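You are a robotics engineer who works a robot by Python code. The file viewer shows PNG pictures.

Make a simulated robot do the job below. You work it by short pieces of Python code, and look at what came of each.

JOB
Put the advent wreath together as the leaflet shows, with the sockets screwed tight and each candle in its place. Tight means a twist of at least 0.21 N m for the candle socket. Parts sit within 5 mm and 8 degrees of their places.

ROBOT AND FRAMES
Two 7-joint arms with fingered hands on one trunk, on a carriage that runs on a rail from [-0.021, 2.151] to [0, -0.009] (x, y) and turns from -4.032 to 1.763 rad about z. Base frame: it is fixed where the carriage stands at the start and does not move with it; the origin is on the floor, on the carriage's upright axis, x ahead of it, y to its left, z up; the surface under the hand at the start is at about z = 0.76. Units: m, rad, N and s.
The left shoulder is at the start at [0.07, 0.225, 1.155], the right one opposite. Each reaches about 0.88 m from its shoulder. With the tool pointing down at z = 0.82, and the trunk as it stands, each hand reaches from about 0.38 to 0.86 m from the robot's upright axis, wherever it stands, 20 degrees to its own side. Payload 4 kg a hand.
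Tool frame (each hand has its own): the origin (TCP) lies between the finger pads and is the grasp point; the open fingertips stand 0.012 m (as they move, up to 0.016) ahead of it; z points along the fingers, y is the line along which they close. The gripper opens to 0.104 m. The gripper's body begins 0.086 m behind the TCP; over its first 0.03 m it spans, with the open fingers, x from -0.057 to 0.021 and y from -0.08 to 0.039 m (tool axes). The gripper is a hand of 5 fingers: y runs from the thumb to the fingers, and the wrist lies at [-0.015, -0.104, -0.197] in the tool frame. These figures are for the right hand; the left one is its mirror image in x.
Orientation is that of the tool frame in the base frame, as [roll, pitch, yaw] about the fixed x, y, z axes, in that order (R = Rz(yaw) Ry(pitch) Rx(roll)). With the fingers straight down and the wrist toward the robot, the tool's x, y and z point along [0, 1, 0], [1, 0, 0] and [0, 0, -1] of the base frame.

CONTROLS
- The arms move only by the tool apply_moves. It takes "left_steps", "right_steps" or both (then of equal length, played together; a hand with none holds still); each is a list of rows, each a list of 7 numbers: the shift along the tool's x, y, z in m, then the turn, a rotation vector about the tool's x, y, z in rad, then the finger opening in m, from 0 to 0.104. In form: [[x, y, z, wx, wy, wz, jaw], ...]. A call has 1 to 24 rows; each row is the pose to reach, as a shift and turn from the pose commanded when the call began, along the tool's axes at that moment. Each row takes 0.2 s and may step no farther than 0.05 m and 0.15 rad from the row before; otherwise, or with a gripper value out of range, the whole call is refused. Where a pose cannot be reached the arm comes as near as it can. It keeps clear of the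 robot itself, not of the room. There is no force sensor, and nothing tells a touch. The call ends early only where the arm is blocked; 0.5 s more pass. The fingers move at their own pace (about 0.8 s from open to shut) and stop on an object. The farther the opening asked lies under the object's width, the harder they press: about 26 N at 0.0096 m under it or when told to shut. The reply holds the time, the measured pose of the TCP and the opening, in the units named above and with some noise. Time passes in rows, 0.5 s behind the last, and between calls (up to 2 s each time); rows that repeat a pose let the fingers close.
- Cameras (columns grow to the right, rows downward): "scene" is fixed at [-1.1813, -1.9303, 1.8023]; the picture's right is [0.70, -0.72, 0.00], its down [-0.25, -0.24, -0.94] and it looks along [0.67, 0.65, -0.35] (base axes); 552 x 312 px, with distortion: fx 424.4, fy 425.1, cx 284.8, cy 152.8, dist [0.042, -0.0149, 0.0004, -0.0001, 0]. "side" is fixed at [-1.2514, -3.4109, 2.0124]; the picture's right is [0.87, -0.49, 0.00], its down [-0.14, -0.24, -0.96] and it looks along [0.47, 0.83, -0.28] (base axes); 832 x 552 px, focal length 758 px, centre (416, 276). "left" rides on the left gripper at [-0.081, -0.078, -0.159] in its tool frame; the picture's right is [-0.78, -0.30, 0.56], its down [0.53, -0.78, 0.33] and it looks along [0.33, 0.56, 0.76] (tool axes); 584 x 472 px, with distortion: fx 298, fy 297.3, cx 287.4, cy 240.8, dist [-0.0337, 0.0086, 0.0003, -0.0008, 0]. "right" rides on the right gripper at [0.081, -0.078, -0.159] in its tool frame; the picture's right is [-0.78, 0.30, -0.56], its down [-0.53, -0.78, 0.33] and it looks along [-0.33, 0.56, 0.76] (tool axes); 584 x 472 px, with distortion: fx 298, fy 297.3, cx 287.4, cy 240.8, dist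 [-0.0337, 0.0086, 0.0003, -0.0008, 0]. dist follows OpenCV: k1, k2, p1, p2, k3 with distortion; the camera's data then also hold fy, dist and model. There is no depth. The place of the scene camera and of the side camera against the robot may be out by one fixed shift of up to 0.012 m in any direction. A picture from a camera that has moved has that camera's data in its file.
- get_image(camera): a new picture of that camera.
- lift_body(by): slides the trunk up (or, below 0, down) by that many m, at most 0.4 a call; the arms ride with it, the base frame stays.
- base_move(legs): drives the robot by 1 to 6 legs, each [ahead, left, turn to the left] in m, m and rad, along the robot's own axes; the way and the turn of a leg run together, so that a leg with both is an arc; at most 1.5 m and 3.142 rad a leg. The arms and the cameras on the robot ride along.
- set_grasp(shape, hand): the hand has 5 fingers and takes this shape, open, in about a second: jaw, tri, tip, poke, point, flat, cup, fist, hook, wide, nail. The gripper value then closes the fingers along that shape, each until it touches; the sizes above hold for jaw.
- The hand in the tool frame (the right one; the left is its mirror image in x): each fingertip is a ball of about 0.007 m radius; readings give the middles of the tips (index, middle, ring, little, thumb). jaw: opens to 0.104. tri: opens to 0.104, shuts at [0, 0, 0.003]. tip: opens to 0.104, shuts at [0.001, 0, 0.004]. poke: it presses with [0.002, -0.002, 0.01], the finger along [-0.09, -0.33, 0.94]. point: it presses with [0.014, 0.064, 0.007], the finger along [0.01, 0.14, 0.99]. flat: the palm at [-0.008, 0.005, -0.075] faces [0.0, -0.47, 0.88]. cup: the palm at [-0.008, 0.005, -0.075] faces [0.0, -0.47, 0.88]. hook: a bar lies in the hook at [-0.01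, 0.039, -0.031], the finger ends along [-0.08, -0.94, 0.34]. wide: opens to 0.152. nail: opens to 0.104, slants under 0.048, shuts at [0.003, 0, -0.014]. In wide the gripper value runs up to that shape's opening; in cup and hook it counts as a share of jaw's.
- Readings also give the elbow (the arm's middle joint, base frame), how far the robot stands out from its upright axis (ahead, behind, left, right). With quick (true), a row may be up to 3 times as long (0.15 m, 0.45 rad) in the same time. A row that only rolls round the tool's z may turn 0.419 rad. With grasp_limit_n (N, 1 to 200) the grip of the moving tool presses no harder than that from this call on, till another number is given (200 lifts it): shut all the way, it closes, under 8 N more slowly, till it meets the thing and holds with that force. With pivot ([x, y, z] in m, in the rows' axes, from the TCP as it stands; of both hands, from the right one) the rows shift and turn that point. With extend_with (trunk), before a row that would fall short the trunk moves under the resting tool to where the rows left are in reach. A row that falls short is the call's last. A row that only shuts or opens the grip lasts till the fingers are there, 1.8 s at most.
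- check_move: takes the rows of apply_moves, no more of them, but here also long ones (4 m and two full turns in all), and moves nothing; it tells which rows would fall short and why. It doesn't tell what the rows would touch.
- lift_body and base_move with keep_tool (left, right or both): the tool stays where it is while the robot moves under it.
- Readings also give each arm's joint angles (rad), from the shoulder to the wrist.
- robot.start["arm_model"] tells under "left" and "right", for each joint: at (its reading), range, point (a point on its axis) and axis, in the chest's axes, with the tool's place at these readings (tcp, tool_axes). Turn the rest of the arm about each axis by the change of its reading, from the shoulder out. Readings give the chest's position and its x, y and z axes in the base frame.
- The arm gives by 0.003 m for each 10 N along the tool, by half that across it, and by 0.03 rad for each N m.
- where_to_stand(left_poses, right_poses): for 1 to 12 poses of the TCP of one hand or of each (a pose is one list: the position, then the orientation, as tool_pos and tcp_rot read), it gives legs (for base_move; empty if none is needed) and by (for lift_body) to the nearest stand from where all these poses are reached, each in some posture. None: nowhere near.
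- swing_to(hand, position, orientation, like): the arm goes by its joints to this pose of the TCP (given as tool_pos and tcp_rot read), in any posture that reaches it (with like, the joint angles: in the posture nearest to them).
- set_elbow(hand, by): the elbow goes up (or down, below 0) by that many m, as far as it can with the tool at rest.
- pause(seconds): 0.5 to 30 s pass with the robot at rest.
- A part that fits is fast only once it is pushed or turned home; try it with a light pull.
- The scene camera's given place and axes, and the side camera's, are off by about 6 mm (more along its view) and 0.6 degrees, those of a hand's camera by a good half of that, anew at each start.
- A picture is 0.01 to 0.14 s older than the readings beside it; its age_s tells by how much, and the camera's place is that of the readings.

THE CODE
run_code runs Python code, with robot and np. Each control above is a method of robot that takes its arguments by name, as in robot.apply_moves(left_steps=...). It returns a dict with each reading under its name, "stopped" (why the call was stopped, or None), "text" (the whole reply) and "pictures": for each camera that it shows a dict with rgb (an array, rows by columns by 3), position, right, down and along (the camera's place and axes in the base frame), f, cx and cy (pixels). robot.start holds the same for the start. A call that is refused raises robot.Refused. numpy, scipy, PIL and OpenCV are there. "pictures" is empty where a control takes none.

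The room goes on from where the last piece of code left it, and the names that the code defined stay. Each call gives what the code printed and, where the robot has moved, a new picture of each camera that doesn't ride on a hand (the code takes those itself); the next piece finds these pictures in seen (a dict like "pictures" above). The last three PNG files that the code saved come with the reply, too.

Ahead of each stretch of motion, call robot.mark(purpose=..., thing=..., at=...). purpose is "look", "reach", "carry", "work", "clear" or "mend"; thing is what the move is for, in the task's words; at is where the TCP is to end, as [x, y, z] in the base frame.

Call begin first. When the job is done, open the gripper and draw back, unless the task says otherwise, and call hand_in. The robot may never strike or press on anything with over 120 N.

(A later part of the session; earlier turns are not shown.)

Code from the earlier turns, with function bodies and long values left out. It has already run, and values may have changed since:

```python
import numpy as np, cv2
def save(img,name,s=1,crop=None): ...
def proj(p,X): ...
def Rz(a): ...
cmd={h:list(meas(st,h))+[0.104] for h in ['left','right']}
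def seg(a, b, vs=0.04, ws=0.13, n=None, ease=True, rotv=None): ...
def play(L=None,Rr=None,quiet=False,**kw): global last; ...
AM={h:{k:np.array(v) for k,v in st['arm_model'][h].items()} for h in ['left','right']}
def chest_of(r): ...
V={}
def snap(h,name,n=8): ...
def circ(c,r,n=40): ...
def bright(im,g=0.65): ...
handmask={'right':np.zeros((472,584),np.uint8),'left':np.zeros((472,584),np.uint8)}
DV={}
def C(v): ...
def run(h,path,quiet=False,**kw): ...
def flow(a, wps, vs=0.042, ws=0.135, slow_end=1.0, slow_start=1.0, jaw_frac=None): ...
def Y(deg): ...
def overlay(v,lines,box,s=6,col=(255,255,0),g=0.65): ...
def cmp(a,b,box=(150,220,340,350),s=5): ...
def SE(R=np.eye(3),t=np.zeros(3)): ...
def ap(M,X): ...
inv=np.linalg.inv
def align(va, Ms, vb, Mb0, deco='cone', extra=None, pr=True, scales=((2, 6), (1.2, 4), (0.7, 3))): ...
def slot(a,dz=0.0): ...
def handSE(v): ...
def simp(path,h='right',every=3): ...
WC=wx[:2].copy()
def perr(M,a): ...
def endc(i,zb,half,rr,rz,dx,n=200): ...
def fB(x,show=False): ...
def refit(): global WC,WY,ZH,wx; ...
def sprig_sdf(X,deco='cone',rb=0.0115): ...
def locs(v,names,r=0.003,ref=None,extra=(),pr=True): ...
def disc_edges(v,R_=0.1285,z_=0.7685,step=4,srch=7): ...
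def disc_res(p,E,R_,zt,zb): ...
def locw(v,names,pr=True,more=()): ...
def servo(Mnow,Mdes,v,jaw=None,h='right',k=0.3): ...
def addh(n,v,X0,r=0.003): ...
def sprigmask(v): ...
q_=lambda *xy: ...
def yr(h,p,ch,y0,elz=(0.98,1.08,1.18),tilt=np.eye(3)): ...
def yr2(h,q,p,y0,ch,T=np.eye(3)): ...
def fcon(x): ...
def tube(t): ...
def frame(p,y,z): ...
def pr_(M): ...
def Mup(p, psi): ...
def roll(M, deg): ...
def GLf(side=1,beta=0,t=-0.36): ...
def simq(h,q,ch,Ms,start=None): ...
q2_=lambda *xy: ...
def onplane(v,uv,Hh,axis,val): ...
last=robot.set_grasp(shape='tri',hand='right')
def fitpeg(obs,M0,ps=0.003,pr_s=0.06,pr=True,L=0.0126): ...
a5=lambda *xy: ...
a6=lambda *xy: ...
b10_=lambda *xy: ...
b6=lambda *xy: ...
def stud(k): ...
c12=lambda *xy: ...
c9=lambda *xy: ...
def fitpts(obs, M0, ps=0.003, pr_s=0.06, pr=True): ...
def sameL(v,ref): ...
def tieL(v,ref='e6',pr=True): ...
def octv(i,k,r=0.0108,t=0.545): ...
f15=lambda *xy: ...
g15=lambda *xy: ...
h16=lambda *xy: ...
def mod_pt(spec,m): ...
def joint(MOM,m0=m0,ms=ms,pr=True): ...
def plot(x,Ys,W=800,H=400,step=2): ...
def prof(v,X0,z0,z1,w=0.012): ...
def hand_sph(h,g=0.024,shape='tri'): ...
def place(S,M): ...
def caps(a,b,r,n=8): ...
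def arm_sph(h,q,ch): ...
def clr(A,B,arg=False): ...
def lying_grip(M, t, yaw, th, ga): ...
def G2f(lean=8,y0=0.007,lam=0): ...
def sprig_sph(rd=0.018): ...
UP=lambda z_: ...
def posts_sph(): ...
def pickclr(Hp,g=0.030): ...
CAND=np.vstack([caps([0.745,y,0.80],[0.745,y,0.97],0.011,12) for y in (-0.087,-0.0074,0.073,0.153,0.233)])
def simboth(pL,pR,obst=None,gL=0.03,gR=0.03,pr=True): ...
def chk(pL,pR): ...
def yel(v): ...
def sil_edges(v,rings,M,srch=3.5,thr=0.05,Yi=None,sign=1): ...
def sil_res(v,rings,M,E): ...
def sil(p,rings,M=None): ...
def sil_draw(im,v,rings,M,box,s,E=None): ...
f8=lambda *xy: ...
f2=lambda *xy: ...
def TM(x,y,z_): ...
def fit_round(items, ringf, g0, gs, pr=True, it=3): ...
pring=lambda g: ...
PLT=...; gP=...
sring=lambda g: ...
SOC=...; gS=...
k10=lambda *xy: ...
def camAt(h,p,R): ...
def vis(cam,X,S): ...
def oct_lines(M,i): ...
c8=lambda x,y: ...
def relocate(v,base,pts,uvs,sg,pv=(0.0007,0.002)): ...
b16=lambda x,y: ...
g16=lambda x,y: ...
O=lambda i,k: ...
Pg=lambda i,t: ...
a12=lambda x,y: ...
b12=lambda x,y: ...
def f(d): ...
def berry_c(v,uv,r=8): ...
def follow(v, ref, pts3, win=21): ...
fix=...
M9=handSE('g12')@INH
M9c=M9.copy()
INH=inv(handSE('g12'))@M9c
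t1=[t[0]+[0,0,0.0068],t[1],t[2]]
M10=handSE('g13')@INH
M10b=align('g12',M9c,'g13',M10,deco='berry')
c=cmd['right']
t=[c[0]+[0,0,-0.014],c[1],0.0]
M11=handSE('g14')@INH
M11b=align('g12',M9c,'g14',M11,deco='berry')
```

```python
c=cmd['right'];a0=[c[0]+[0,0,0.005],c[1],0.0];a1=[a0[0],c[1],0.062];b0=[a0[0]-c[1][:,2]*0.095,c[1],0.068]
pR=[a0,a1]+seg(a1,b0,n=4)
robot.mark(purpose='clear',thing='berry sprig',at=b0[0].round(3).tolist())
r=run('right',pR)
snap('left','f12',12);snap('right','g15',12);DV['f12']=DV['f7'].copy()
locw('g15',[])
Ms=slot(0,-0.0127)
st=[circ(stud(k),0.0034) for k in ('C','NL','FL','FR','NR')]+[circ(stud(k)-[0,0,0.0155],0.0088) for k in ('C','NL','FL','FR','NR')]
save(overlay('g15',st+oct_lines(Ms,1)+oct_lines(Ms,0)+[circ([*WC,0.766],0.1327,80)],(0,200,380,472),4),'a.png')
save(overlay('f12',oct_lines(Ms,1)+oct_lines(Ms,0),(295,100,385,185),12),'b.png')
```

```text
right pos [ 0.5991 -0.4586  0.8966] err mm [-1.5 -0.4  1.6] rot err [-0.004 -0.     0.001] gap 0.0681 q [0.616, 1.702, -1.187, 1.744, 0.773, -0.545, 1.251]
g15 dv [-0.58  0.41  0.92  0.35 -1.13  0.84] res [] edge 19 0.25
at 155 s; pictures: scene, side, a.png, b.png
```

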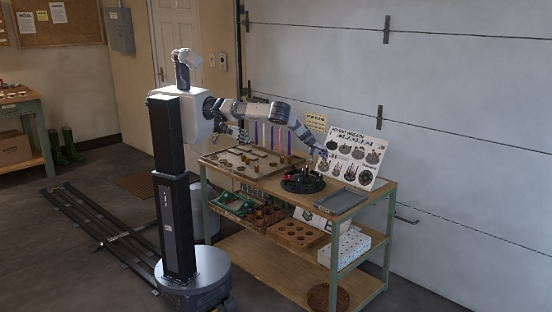

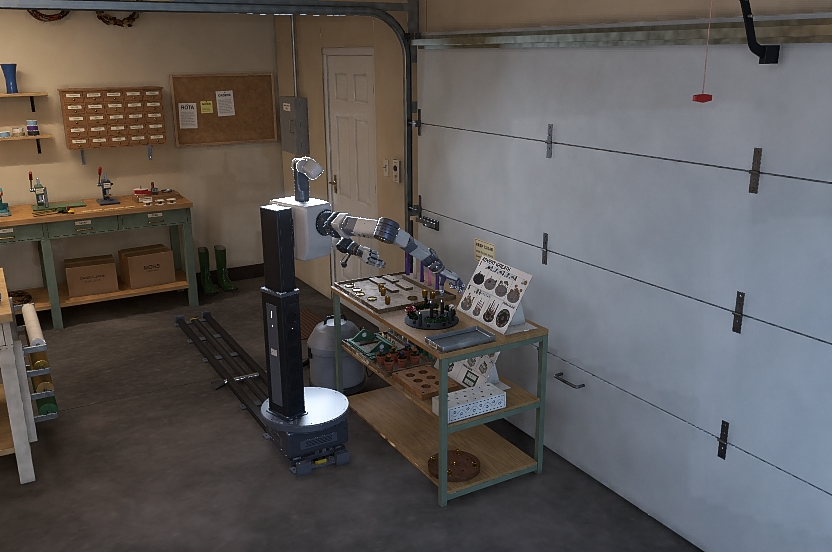

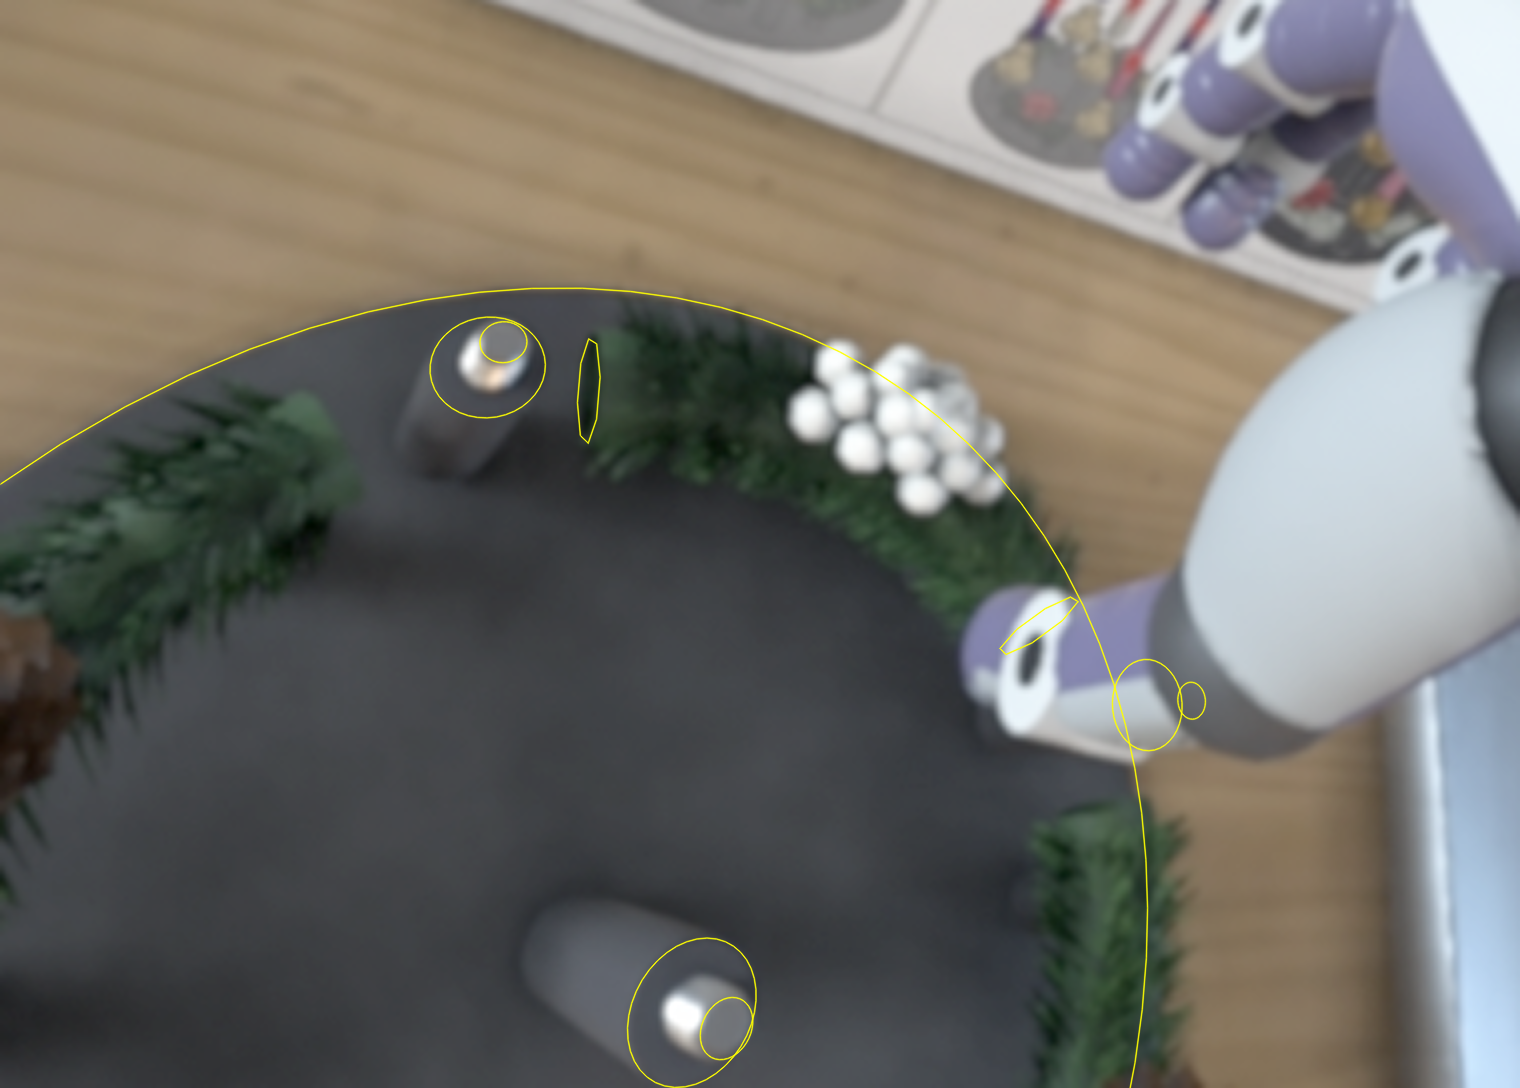

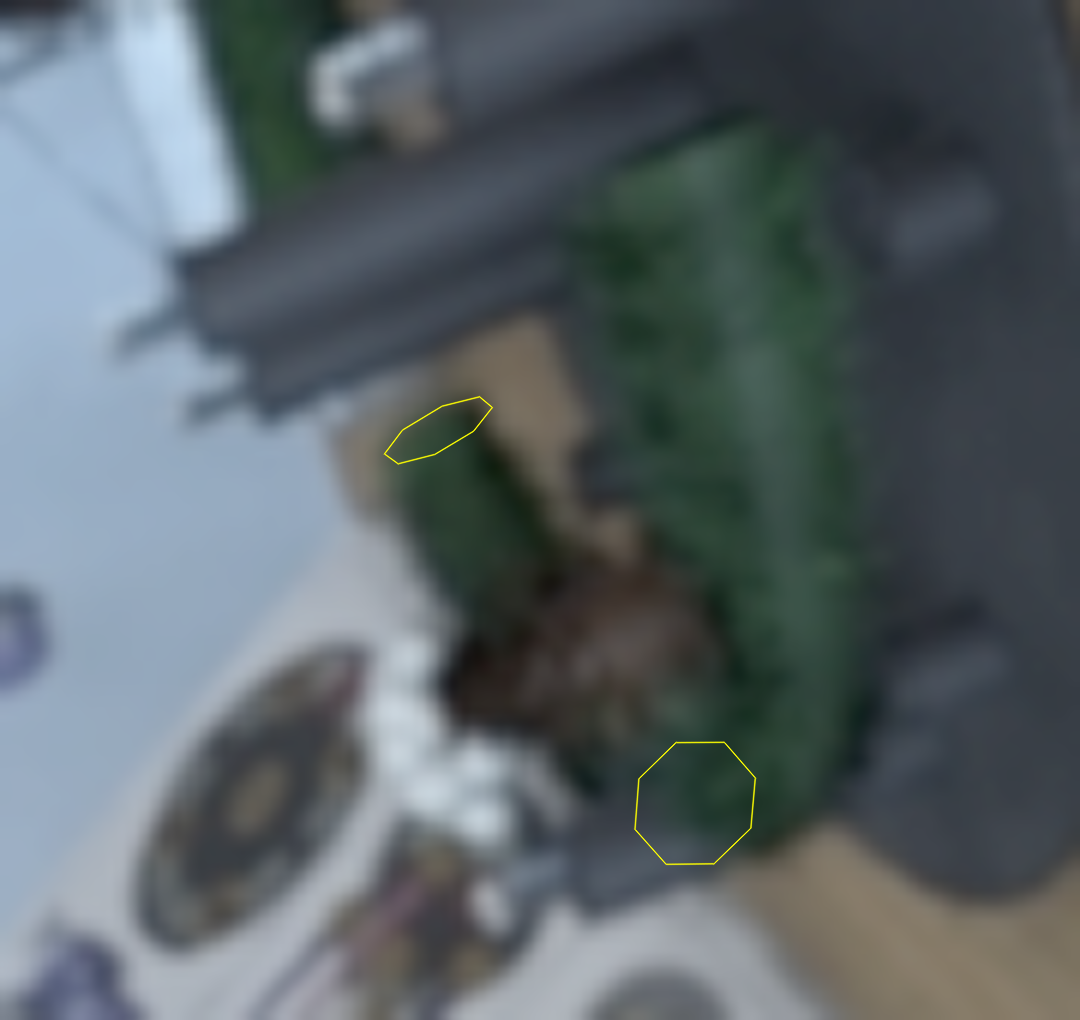

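```python
WS=np.vstack([posts_sph()]+[place(sprig_sph(0.022),slot(a,-0.0127)) for a in (0,90,180,270)])
print(PLT,SOC); print(CAND[:3],len(CAND))
print(gP,gS)
print([(k,np.round(V[k]['tcp'][0],3).tolist()) for k in V if V[k]['hand']=='right' and 'tcp' in V[k] and V[k]['tcp'][0][1]>-0.03])
```

```text
{'P1': array([0.3942, 0.2695]), 'P2': array([0.3981, 0.1791]), 'P3': array([0.3791, 0.1008]), 'P4': array([ 0.3996, -0.0018]), 'P5': array([ 0.5881, -0.0999])} {'A': array([0.5048, 0.0988]), 'B': array([0.4833, 0.0323]), 'C': array([ 0.4375, -0.1065]), 'D': array([ 0.6582, -0.1076]), 'E': array([ 0.6718, -0.1636])}
[[ 0.745  -0.087   0.8     0.011 ]
 [ 0.745  -0.087   0.8155  0.011 ]
 [ 0.745  -0.087   0.8309  0.011 ]] 60
[0.7691 0.777  0.0266 0.0246] [0.7675 0.7974 0.8053 0.0109 0.0137 0.0125]
[('r4', [0.539, 0.09, 0.96]), ('s2A', [0.55, 0.103, 0.837]), ('s2B', [0.553, 0.1, 0.841]), ('s2C', [0.553, 0.102, 0.913]), ('s2D', [0.552, 0.102, 0.826]), ('s2E', [0.555, 0.103, 0.827]), ('s2F', [0.557, 0.101, 0.835]), ('s2G', [0.554, 0.104, 0.897]), ('b1', [0.635, 0.256, 0.876]), ('b2', [0.636, 0.256, 0.831]), ('b3', [0.636, 0.256, 0.831]), ('b4', [0.638, 0.259, 0.889]), ('c1', [0.638, 0.101, 0.832]), ('c2', [0.642, 0.104, 0.834]), ('c3', [0.64, 0.103, 0.889]), ('c4', [0.64, 0.103, 0.889]), ('g1', [0.445, 0.302, 0.854]), ('g2', [0.448, 0.305, 0.796]), ('g3', [0.448, 0.305, 0.796]), ('g4', [0.451, 0.302, 0.825])]
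at 155 s; pictures: none, as the robot has not moved
```

```python
def plate_lines(xy,zb=0.7687,R=0.0262,h=0.0098,M=None):
    M=TM(xy[0],xy[1],zb) if M is None else M
    return [ap(M,circ([0,0,h],R,48)),ap(M,circ([0,0,0],R,48)),ap(M,circ([0,0,0.002],0.0042,24))]
wall=[[[0.352,-0.19,0.769],[0.352,0.33,0.769]],[[0.352,-0.19,0.792],[0.352,0.33,0.792]],[[0.342,-0.19,0.792],[0.342,0.33,0.792]]]
wall=[np.linspace(*np.array(w),30) for w in wall]
L=sum([plate_lines(PLT[k]) for k in PLT],[])
for v in V:
    if 'tcp' in V[v]:
        u=proj(C(v),[[*PLT[k],0.77] for k in PLT]);d=(np.array([[*PLT[k],0.77] for k in PLT])-C(v)['position'])@C(v)['along']
        vis_=[k for k,q,dd in zip(PLT,u,d) if 20<q[0]<564 and 20<q[1]<452 and 0.05<dd<0.45 and not handmask.get(V[v]['hand'],handmask['right'])[int(q[1]),int(q[0])]]
        if 'P3' in vis_: print(v,vis_,end='; ')
u=proj(C('f7'),[*PLT['P5'],0.773])[0].astype(int);a=overlay('f7',plate_lines(PLT['P5']),(u[0]-35,u[1]-35,u[0]+35,u[1]+35),12)
u=proj(C('g10'),[*PLT['P5'],0.773])[0].astype(int);b=overlay('g10',plate_lines(PLT['P5']),(u[0]-35,u[1]-35,u[0]+35,u[1]+35),12)
save(np.hstack([a,b]),'a.png')
```

```text
g1 ['P1', 'P2', 'P3']; f1 ['P2', 'P3', 'P4'];
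at 155 s; pictures: a.png
```

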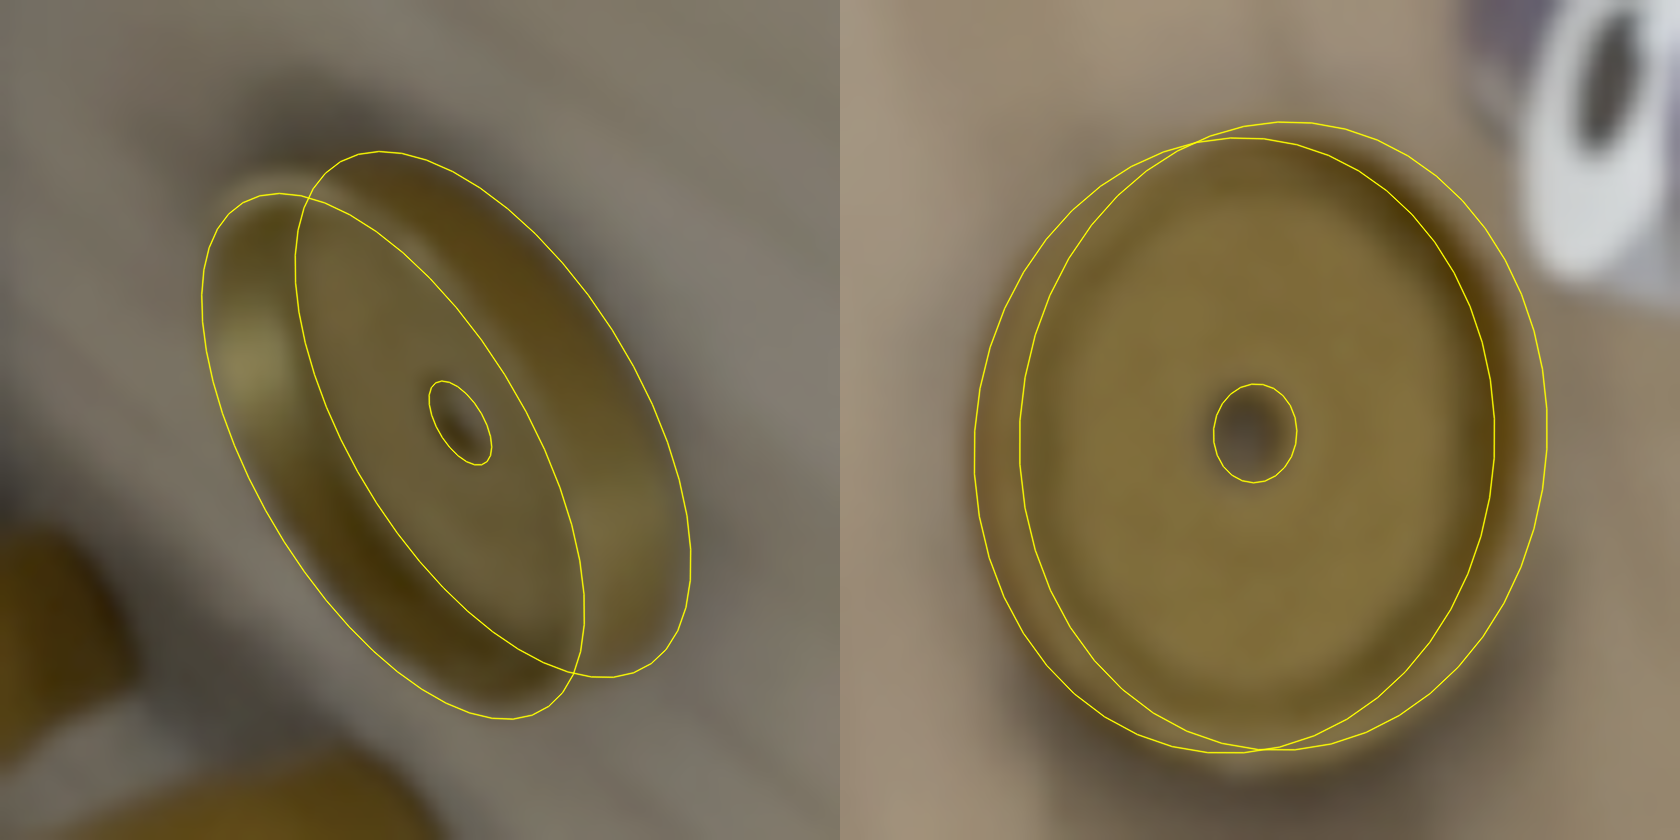

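```python
save(overlay('g1',wall+L,(0,100,400,472),3),'a.png');save(overlay('f1',wall+L,(250,0,584,472),3),'b.png')
def line_sph(a,b,r,step=0.006): return caps(a,b,r,max(2,int(np.linalg.norm(np.array(b)-a)/step)))
def soc_sph(xy,z0=0.7687): return caps([*xy,z0+0.012],[*xy,z0+0.029],0.0145,4)
WALL=np.vstack([line_sph([0.347,-0.19,z_],[0.347,0.33,z_],0.0055) for z_ in (0.775,0.782,0.789)]+[line_sph([0.347,-0.195,z_],[0.78,-0.195,z_],0.0055) for z_ in (0.778,0.789)]+[line_sph([0.347,0.335,z_],[0.78,0.335,z_],0.0055) for z_ in (0.778,0.789)])
def plate_sph(xy,z=0.7687): return np.array([[xy[0]+0.0212*np.cos(a),xy[1]+0.0212*np.sin(a),z+0.005,0.0055] for a in np.linspace(0,2*np.pi,24,endpoint=False)])
for k in PLT:
    ob=np.vstack([WALL,CAND]+[soc_sph(SOC[s]) for s in SOC]+[plate_sph(PLT[j]) for j in PLT if j!=k])
    print(k,[(y,round(clr(place(hand_sph('right',0.041),SE(Y(y),[*PLT[k],0.7812])),ob)*1e3)) for y in range(-30,130,10)])
```

```text
P1 [(-30, -6), (-20, -9), (-10, -10), (0, -11), (10, -11), (20, -10), (30, -7), (40, -3), (50, 2), (60, 4), (70, 2), (80, 2), (90, 2), (100, 2), (110, 2), (120, 1)]
P2 [(-30, -2), (-20, -6), (-10, -8), (0, -8), (10, -8), (20, -6), (30, -4), (40, 1), (50, 6), (60, 8), (70, 5), (80, 5), (90, 7), (100, 11), (110, 12), (120, 5)]
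P3 [(-30, -10), (-20, -7), (-10, -5), (0, -5), (10, -5), (20, -7), (30, -10), (40, -11), (50, -11), (60, -6), (70, 1), (80, 4), (90, 4), (100, 1), (110, -6), (120, -11)]
P4 [(-30, -1), (-20, -4), (-10, -6), (0, -7), (10, -7), (20, -5), (30, -2), (40, 2), (50, 7), (60, 14), (70, 21), (80, 26), (90, 25), (100, 21), (110, 13), (120, 6)]
P5 [(-30, 1), (-20, -3), (-10, -3), (0, -3), (10, -3), (20, 2), (30, 10), (40, 18), (50, 14), (60, 12), (70, 13), (80, 17), (90, 21), (100, 23), (110, 25), (120, 29)]
at 155 s; pictures: a.png, b.png
```

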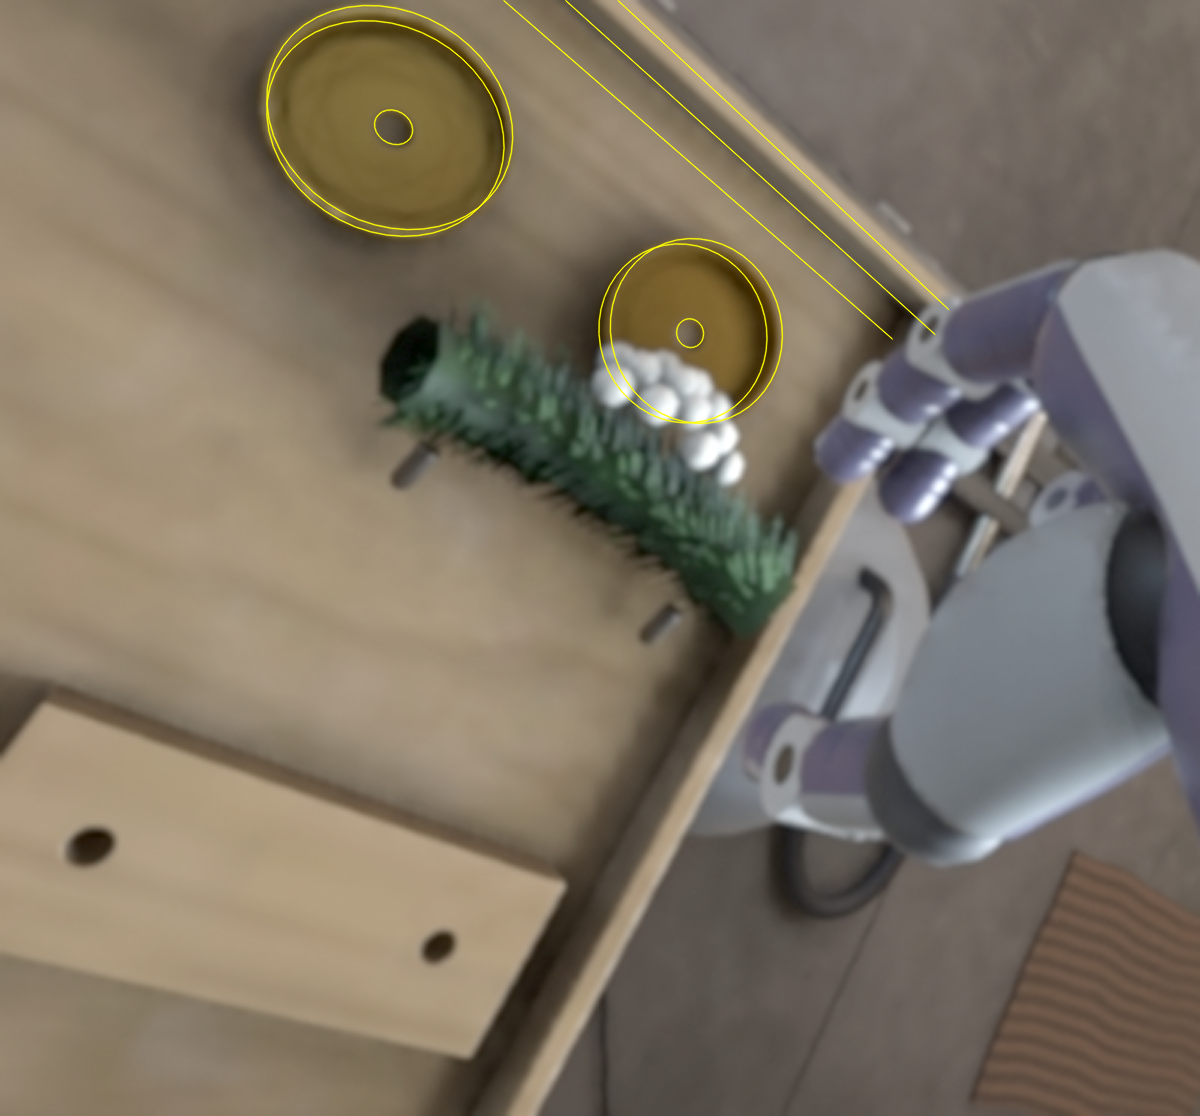

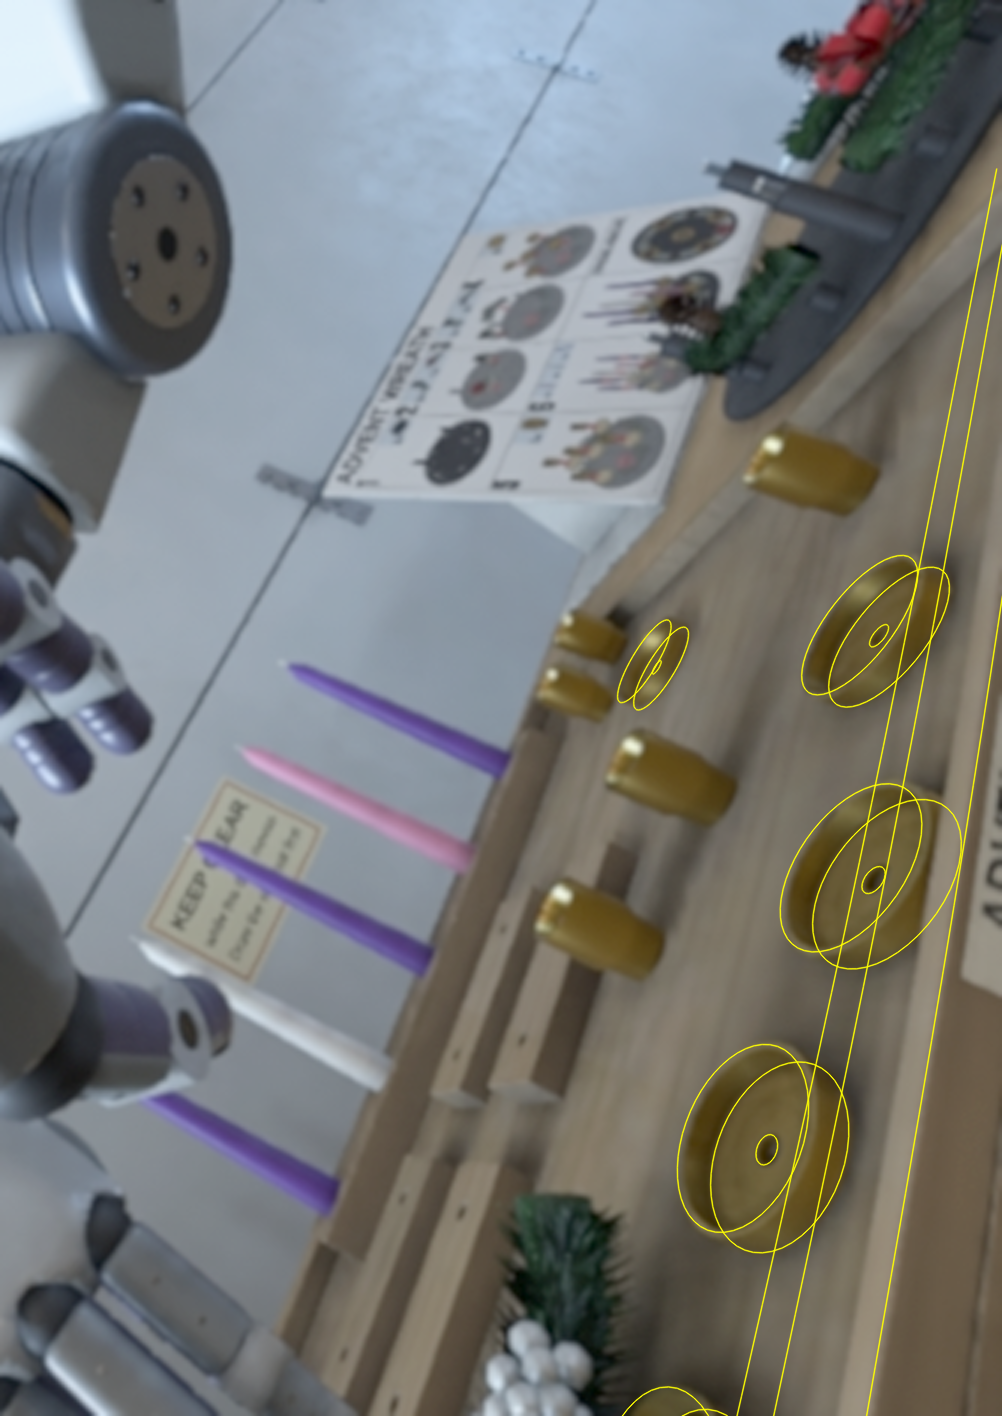

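```python
def crop_at(v,X,half=40,size=380,g=0.6,lines=()):
    u=proj(C(v),X)[0];d=(np.array(X)-C(v)['position'])@C(v)['along'];hf=int(max(8,half*0.25/d));x0,y0=int(u[0])-hf,int(u[1])-hf
    im=cv2.copyMakeBorder(bright(V[v]['rgb'],g),200,200,200,200,cv2.BORDER_CONSTANT)[y0+200:y0+200+2*hf,x0+200:x0+200+2*hf]
    im=cv2.resize(im,(size,size),interpolation=cv2.INTER_CUBIC);s=size/(2*hf)
    for L_ in lines:
        uv=(proj(C(v),L_)-[x0,y0]+.5)*s-.5;cv2.polylines(im,[np.round(uv*16).astype(np.int32)],False,(0,255,255),1,cv2.LINE_AA,4)
    cv2.putText(im,v,(4,18),0,0.6,(255,255,255),1);return im
def sees(v,X,m=15,dmax=0.8):
    u=proj(C(v),X)[0];d=(np.array(X)-C(v)['position']);z=d@C(v)['along']
    return z>0.05 and z/np.linalg.norm(d)>0.6 and z<dmax and m<u[0]<584-m and m<u[1]<472-m and not handmask[V[v]['hand']][int(u[1]),int(u[0])]
def grid(ims,n=5):
    ims=list(ims);ims+=[ims[0]*0]*((-len(ims))%n);return np.vstack([np.hstack(ims[i:i+n]) for i in range(0,len(ims),n)])
X=[*PLT['P1'],0.773];vs=[v for v in V if 'hand' in V[v] and sees(v,X)];print(vs)
save(grid([crop_at(v,X) for v in vs[:20]]),'a.png')
```

```text
['l1', 'l2', 'g1', 'g2', 'g3', 'g4']
at 155 s; pictures: a.png
```

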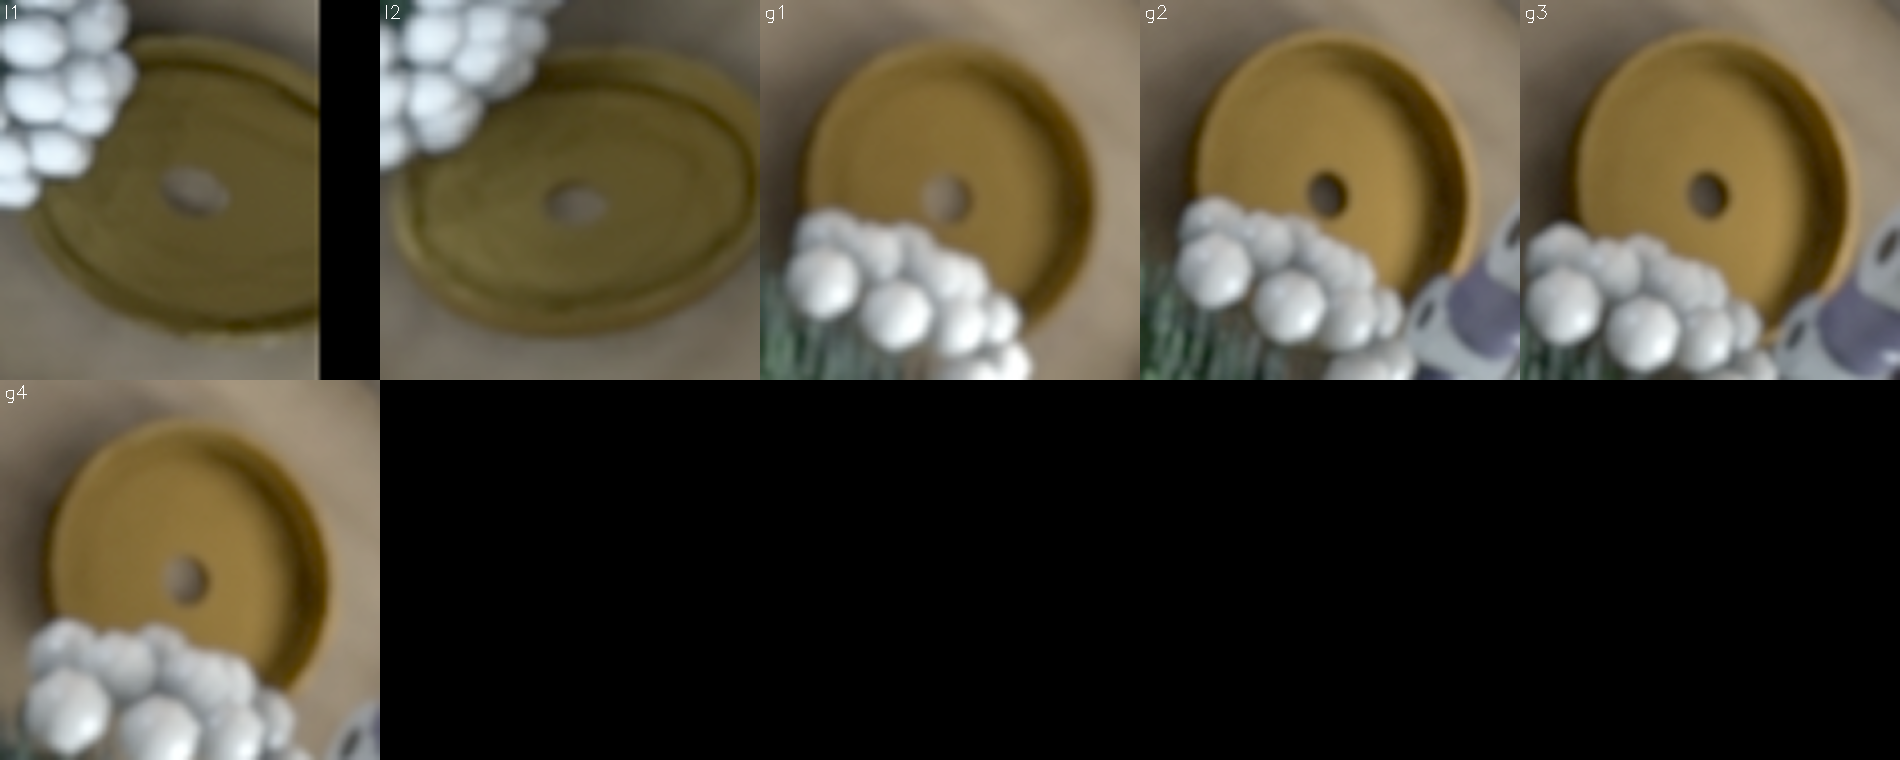

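```python
WALL=np.vstack([line_sph([0.340,-0.19,z_],[0.340,0.33,z_],0.0055) for z_ in (0.775,0.781)]+[line_sph([0.34,-0.193,z_],[0.78,-0.193,z_],0.0055) for z_ in (0.775,0.783)]+[line_sph([0.34,0.335,z_],[0.78,0.335,z_],0.0055) for z_ in (0.775,0.783)])
order=['P5','P4','P3','P2','P1']
for i,k in enumerate(order):
    ob=np.vstack([WALL,CAND]+[soc_sph(SOC[s]) for s in SOC]+[plate_sph(PLT[j]) for j in order[i+1:]])
    print(k,[(y,round(clr(place(hand_sph('right',0.041),SE(Y(y),[*PLT[k],0.7812])),ob)*1e3)) for y in range(-30,130,10)])
ch=chest_of(last);q=np.array(last['right_joint angles'])
PY={'P5':40,'P4':55,'P3':72,'P2':60,'P1':60};TG={'P5':'C','P4':'FR','P3':'FL','P2':'NR','P1':'NL'};TYaw={'C':10,'FR':5,'FL':15,'NR':0,'NL':15}
Ms=[]
for k in order:
    s=stud(TG[k]);Ms+=[SE(Y(PY[k]),[*PLT[k],0.87]),SE(Y(PY[k]),[*PLT[k],0.781]),SE(Y(PY[k]),[*PLT[k],0.87]),SE(Y(TYaw[TG[k]]),[*s[:2],0.91]),SE(Y(TYaw[TG[k]]),s+[0,0,-0.003]),SE(Y(TYaw[TG[k]]),[*s[:2],0.91])]
E,mg,dq,qs,els=simq('right',q,ch,Ms,start=cmd['right']);print(E,mg,dq)
lo,hi=AM['right']['range'].T;print(lo,hi)
for i,(a,b) in enumerate(zip(qs,els)):
    if i%3==1: print(i,np.round(a,2),np.round(b,2),round(np.minimum(a-lo,hi-a).min(),2))
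```

```text
P5 [(-30, 1), (-20, -3), (-10, -3), (0, -3), (10, -3), (20, 2), (30, 10), (40, 18), (50, 14), (60, 12), (70, 13), (80, 17), (90, 21), (100, 23), (110, 25), (120, 29)]
P4 [(-30, 8), (-20, 5), (-10, 3), (0, 2), (10, 3), (20, 5), (30, 7), (40, 11), (50, 16), (60, 22), (70, 29), (80, 26), (90, 25), (100, 26), (110, 22), (120, 15)]
P3 [(-30, -10), (-20, -11), (-10, -11), (0, -10), (10, -11), (20, -11), (30, -10), (40, -8), (50, -3), (60, 3), (70, 4), (80, 4), (90, 4), (100, 5), (110, 2), (120, -4)]
P2 [(-30, 7), (-20, 3), (-10, 2), (0, 1), (10, 1), (20, 3), (30, 6), (40, 10), (50, 15), (60, 18), (70, 14), (80, 12), (90, 13), (100, 13), (110, 13), (120, 14)]
P1 [(-30, 3), (-20, 0), (-10, -2), (0, -3), (10, -3), (20, -1), (30, 2), (40, 6), (50, 10), (60, 7), (70, 5), (80, 5), (90, 5), (100, 5), (110, 5), (120, 7)]
0.031098440063672524 0.10000000000000009 13.57094800170295
[-1.1519 -0.4014 -2.5656  0.0349 -2.8623 -2.0071 -3.002 ] [2.9671 2.5656 2.5656 2.5133 2.8623 2.0071 3.002 ]
1 [ 0.68  1.01 -1.19  1.71  0.76 -0.65  0.48] [ 0.34 -0.42  1.09] 0.8
4 [ 0.7   1.81 -1.48  1.88  0.78 -0.2   0.91] [ 0.2  -0.53  1.28] 0.63
7 [ 0.67  0.94 -1.48  2.14  0.28 -0.85  0.86] [ 0.34 -0.4   1.07] 0.37
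10 [ 0.6   1.69 -1.4   1.49  2.05 -0.16 -0.31] [ 0.23 -0.52  1.26] 0.81
13 [ 0.63  0.64 -1.35  1.99  0.5  -0.92  0.42] [ 0.35 -0.32  1.01] 0.52
16 [ 0.54  1.53 -1.13  1.65  1.17 -0.36  0.43] [ 0.26 -0.51  1.21] 0.86
19 [ 0.67  0.39 -1.36  1.81  0.35 -1.06  0.67] [ 0.36 -0.24  0.99] 0.7
at 155 s; pictures: none, as the robot has not moved
```

```python
def seqsim(TYaw,pr=True):
    Ms=[];lab=[]
    for k in order:
        s=stud(TG[k]);via=SE(Y((PY[k]+TYaw[TG[k]])/2+8),[0.50,-0.16,0.885])
        Ms+=([via] if k!='P5' else [])+[SE(Y(PY[k]),[*PLT[k],0.85]),SE(Y(PY[k]),[*PLT[k],0.781]),SE(Y(PY[k]),[*PLT[k],0.85])]+([via] if k!='P5' else [])+[SE(Y(TYaw[TG[k]]),[*s[:2],0.895]),SE(Y(TYaw[TG[k]]),s+[0,0,-0.003]),SE(Y(TYaw[TG[k]]),[*s[:2],0.895])]
        lab+=(['via'] if k!='P5' else [])+['',k,'']+(['via'] if k!='P5' else [])+['',TG[k],'']
    E,mg,dq,qs,els=simq('right',q,ch,Ms,start=cmd['right']);print(round(E,4),round(mg,2),round(dq,1))
    for l_,a,b in zip(lab,qs,els):
        if l_ and pr: print(l_,np.round(a,2),np.round(b,2),round(np.minimum(a-lo,hi-a).min(),2))
TYaw={'C':25,'FR':25,'FL':30,'NR':25,'NL':35};seqsim(TYaw)
TYaw={'C':-10,'FR':-20,'FL':0,'NR':-20,'NL':0};seqsim(TYaw)
shL=np.array([0.07*np.cos(.3)-0.225*np.sin(.3),0.07*np.sin(.3)+0.225*np.cos(.3),0]);c=cmd['left']
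pL=[[shL+Rz(a)@(c[0]-shL),Rz(a)@c[1],c[2]] for a in np.radians(68)*np.array([0.4*t+0.6*(3*t*t-2*t**3) for t in np.arange(1,19)/18])]
print(pL[-1][0]);simp(pL,'left',6);
```

```text
0.0002 0.12 22.4
P5 [ 0.7   1.02 -1.21  1.71  0.76 -0.64  0.49] [ 0.34 -0.42  1.09] 0.8
C [ 0.75  1.8  -1.51  1.79  2.1  -0.19 -0.62] [ 0.2  -0.53  1.28] 0.73
via [ 0.49  1.42 -0.95  2.16  0.99 -0.65  0.33] [ 0.27 -0.5   1.18] 0.36
P4 [ 0.35  0.88 -1.11  2.14  0.34 -0.91  0.6 ] [ 0.29 -0.41  1.02] 0.37
via [ 0.49  1.42 -0.95  2.16  0.99 -0.65  0.33] [ 0.27 -0.5   1.18] 0.36
FR [ 0.77  1.65 -1.53  1.33  2.74 -0.43 -1.3 ] [ 0.23 -0.52  1.24] 0.12
via [ 0.54  1.42 -0.98  2.09  1.28 -0.62 -0.08] [ 0.28 -0.5   1.18] 0.42
P3 [ 0.51  0.61 -1.21  1.99  0.5  -0.97  0.3 ] [ 0.33 -0.32  0.99] 0.52
via [ 0.53  1.42 -0.97  2.09  1.28 -0.62 -0.08] [ 0.28 -0.5   1.18] 0.42
FL [ 0.46  1.51 -1.02  1.55  1.82 -0.38 -0.43] [ 0.26 -0.51  1.21] 0.96
via [ 0.5   1.43 -0.96  2.14  1.05 -0.63  0.24] [ 0.27 -0.5   1.18] 0.37
P2 [ 0.57  0.36 -1.24  1.81  0.33 -1.09  0.56] [ 0.34 -0.24  0.97] 0.7
via [ 0.48  1.42 -0.93  2.14  1.05 -0.64  0.24] [ 0.27 -0.5   1.18] 0.37
NR [ 0.06  1.93 -1.33  1.81  1.17  0.39  0.38] [ 0.23 -0.5   1.34] 0.64
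via [-0.    1.26 -0.33  2.11  1.17 -0.81 -0.06] [ 0.25 -0.5   1.13] 0.4
P1 [ 0.46  0.03 -1.04  1.55  0.2  -1.15  0.35] [ 0.29 -0.14  0.94] 0.43
via [ 0.    1.27 -0.34  2.11  1.17 -0.81 -0.06] [ 0.25 -0.5   1.13] 0.4
NL [ 0.48  1.77 -1.36  2.02  0.69 -0.09  0.68] [ 0.22 -0.52  1.28] 0.5
0.0003 0.18 19.7
P5 [ 0.7   1.02 -1.21  1.71  0.76 -0.64  0.49] [ 0.34 -0.42  1.09] 0.8
C [ 0.56  1.79 -1.35  1.98  0.4  -0.5   1.6 ] [ 0.21 -0.52  1.29] 0.54
via [ 0.58  1.39 -1.08  2.26  0.57 -0.87  1.01] [ 0.28 -0.5   1.18] 0.26
P4 [ 0.5   0.92 -1.28  2.14  0.31 -0.88  0.72] [ 0.32 -0.41  1.04] 0.37
via [ 0.56  1.39 -1.06  2.26  0.57 -0.88  1.01] [ 0.28 -0.5   1.18] 0.26
FR [ 0.42  1.69 -1.21  1.62  0.67 -0.39  1.44] [ 0.23 -0.52  1.26] 0.87
via [ 0.41  1.41 -0.87  2.18  0.9  -0.68  0.45] [ 0.27 -0.5   1.18] 0.34
P3 [ 0.48  0.6  -1.18  1.99  0.5  -0.98  0.28] [ 0.32 -0.32  0.98] 0.52
via [ 0.36  1.41 -0.82  2.18  0.9  -0.69  0.45] [ 0.27 -0.5   1.18] 0.34
FL [ 0.26  1.51 -0.84  1.73  0.76 -0.54  1.02] [ 0.26 -0.51  1.21] 0.79
via [ 0.33  1.37 -0.81  2.25  0.62 -0.87  0.89] [ 0.27 -0.5   1.16] 0.27
P2 [ 0.55  0.36 -1.21  1.81  0.32 -1.1   0.54] [ 0.33 -0.24  0.96] 0.7
via [ 0.28  1.36 -0.75  2.25  0.62 -0.88  0.87] [ 0.27 -0.5   1.16] 0.27
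NR [ 0.39  1.91 -1.52  2.06 -0.17 -0.53  2.31] [ 0.2  -0.52  1.32] 0.45
via [-0.05  1.23 -0.31  2.21  0.82 -0.89  0.44] [ 0.24 -0.49  1.12] 0.31
P1 [ 0.49  0.04 -1.07  1.55  0.22 -1.14  0.38] [ 0.29 -0.14  0.94] 0.44
via [-0.06  1.23 -0.31  2.21  0.82 -0.89  0.44] [ 0.24 -0.49  1.12] 0.31
NL [-0.88  0.94  0.45  2.19  0.52 -0.89  0.75] [ 0.09 -0.5   1.1 ] 0.28
[0.4007 0.5634 0.9639]
0 [ 0.9   0.5  -1.49  2.03  0.34 -0.37 -0.74] [0.19 0.45 1.05] 0.0000 m 0.48
6 [ 0.75  0.8  -1.22  2.03  0.25 -0.36 -0.62] [0.1  0.51 1.06] 0.0000 m 0.48
12 [ 0.27  1.12 -0.66  2.03  0.   -0.35 -0.28] [-0.03  0.54  1.09] 0.0000 m 0.48
17 [-0.27  1.21 -0.12  2.03 -0.21 -0.36  0.01] [-0.11  0.53  1.11] 0.0000 m 0.48
at 155 s; pictures: none, as the robot has not moved
```

```python
ez_=lambda n:np.array([0.55*t+0.45*(3*t*t-2*t**3) for t in np.arange(1,n+1)/n])
pL=[[shL+Rz(a)@(c[0]-shL),Rz(a)@c[1],c[2]] for a in np.radians(66)*ez_(16)]
print(max(np.linalg.norm(a[0]-b[0]) for a,b in zip(pL[:-1],pL[1:])))
hv=[np.array([*PLT['P5'],0.803]),Y(40),0.068]
pR=flow(cmd['right'],[[np.array([0.592,-0.25,0.895]),Y(18),0.068],[np.array([*PLT['P5'],0.85]),Y(40),0.068],hv],vs=0.036)
OB=lambda plates,socs:np.vstack([WALL,CAND,WS]+[soc_sph(SOC[s]) for s in socs]+[plate_sph(PLT[j]) for j in plates])
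o=simboth(pL,pR,OB(order[1:],'ABCDE'));print(o[:,0].round(3));chk(pL,pR)
assert o[:,0].min()>0.03 and o[:,1:3].min()>0.008
robot.mark(purpose='reach',thing='drip plate 1',at=[*PLT['P5'].round(3).tolist(),0.781])
r=play(L=pL,Rr=pR)
snap('right','p1',12)
save(overlay('p1',plate_lines(PLT['P5']),(150,230,350,400),7),'a.png');save(bright(V['p1']['rgb']),'b.png',2)
```

```text
0.0454882920162085
rows 16 arm-arm 0.291 (row 2) obst L 0.130 R 0.020 (row 12) ik err [0.     0.0003] marg [0.48 0.57] 
 qL [-0.19  1.21 -0.21  2.03 -0.19 -0.35 -0.03] qR [ 0.69  1.04 -1.16  1.76  0.79 -0.69  0.47] elbows [-0.1   0.54  1.11] [ 0.34 -0.43  1.1 ]
[0.298 0.292 0.291 0.295 0.304 0.317 0.333 0.34  0.34  0.34  0.34  0.34  0.34  0.34  0.34  0.34 ]
left pos [0.4101 0.5487 0.9663] err mm [-1.8 -0.5  2.4] rot err [ 0.002 -0.     0.005] gap 0.056 q [-0.213, 1.21, -0.176, 2.046, -0.168, -0.361, -0.045]
right pos [ 0.5892 -0.0986  0.8015] err mm [ 1.1  1.3 -1.5] rot err [-0.002  0.007  0.002] gap 0.0682 q [0.738, 1.04, -1.215, 1.758, 0.808, -0.682, 0.485]
at 158 s; pictures: scene, side, a.png, b.png
```

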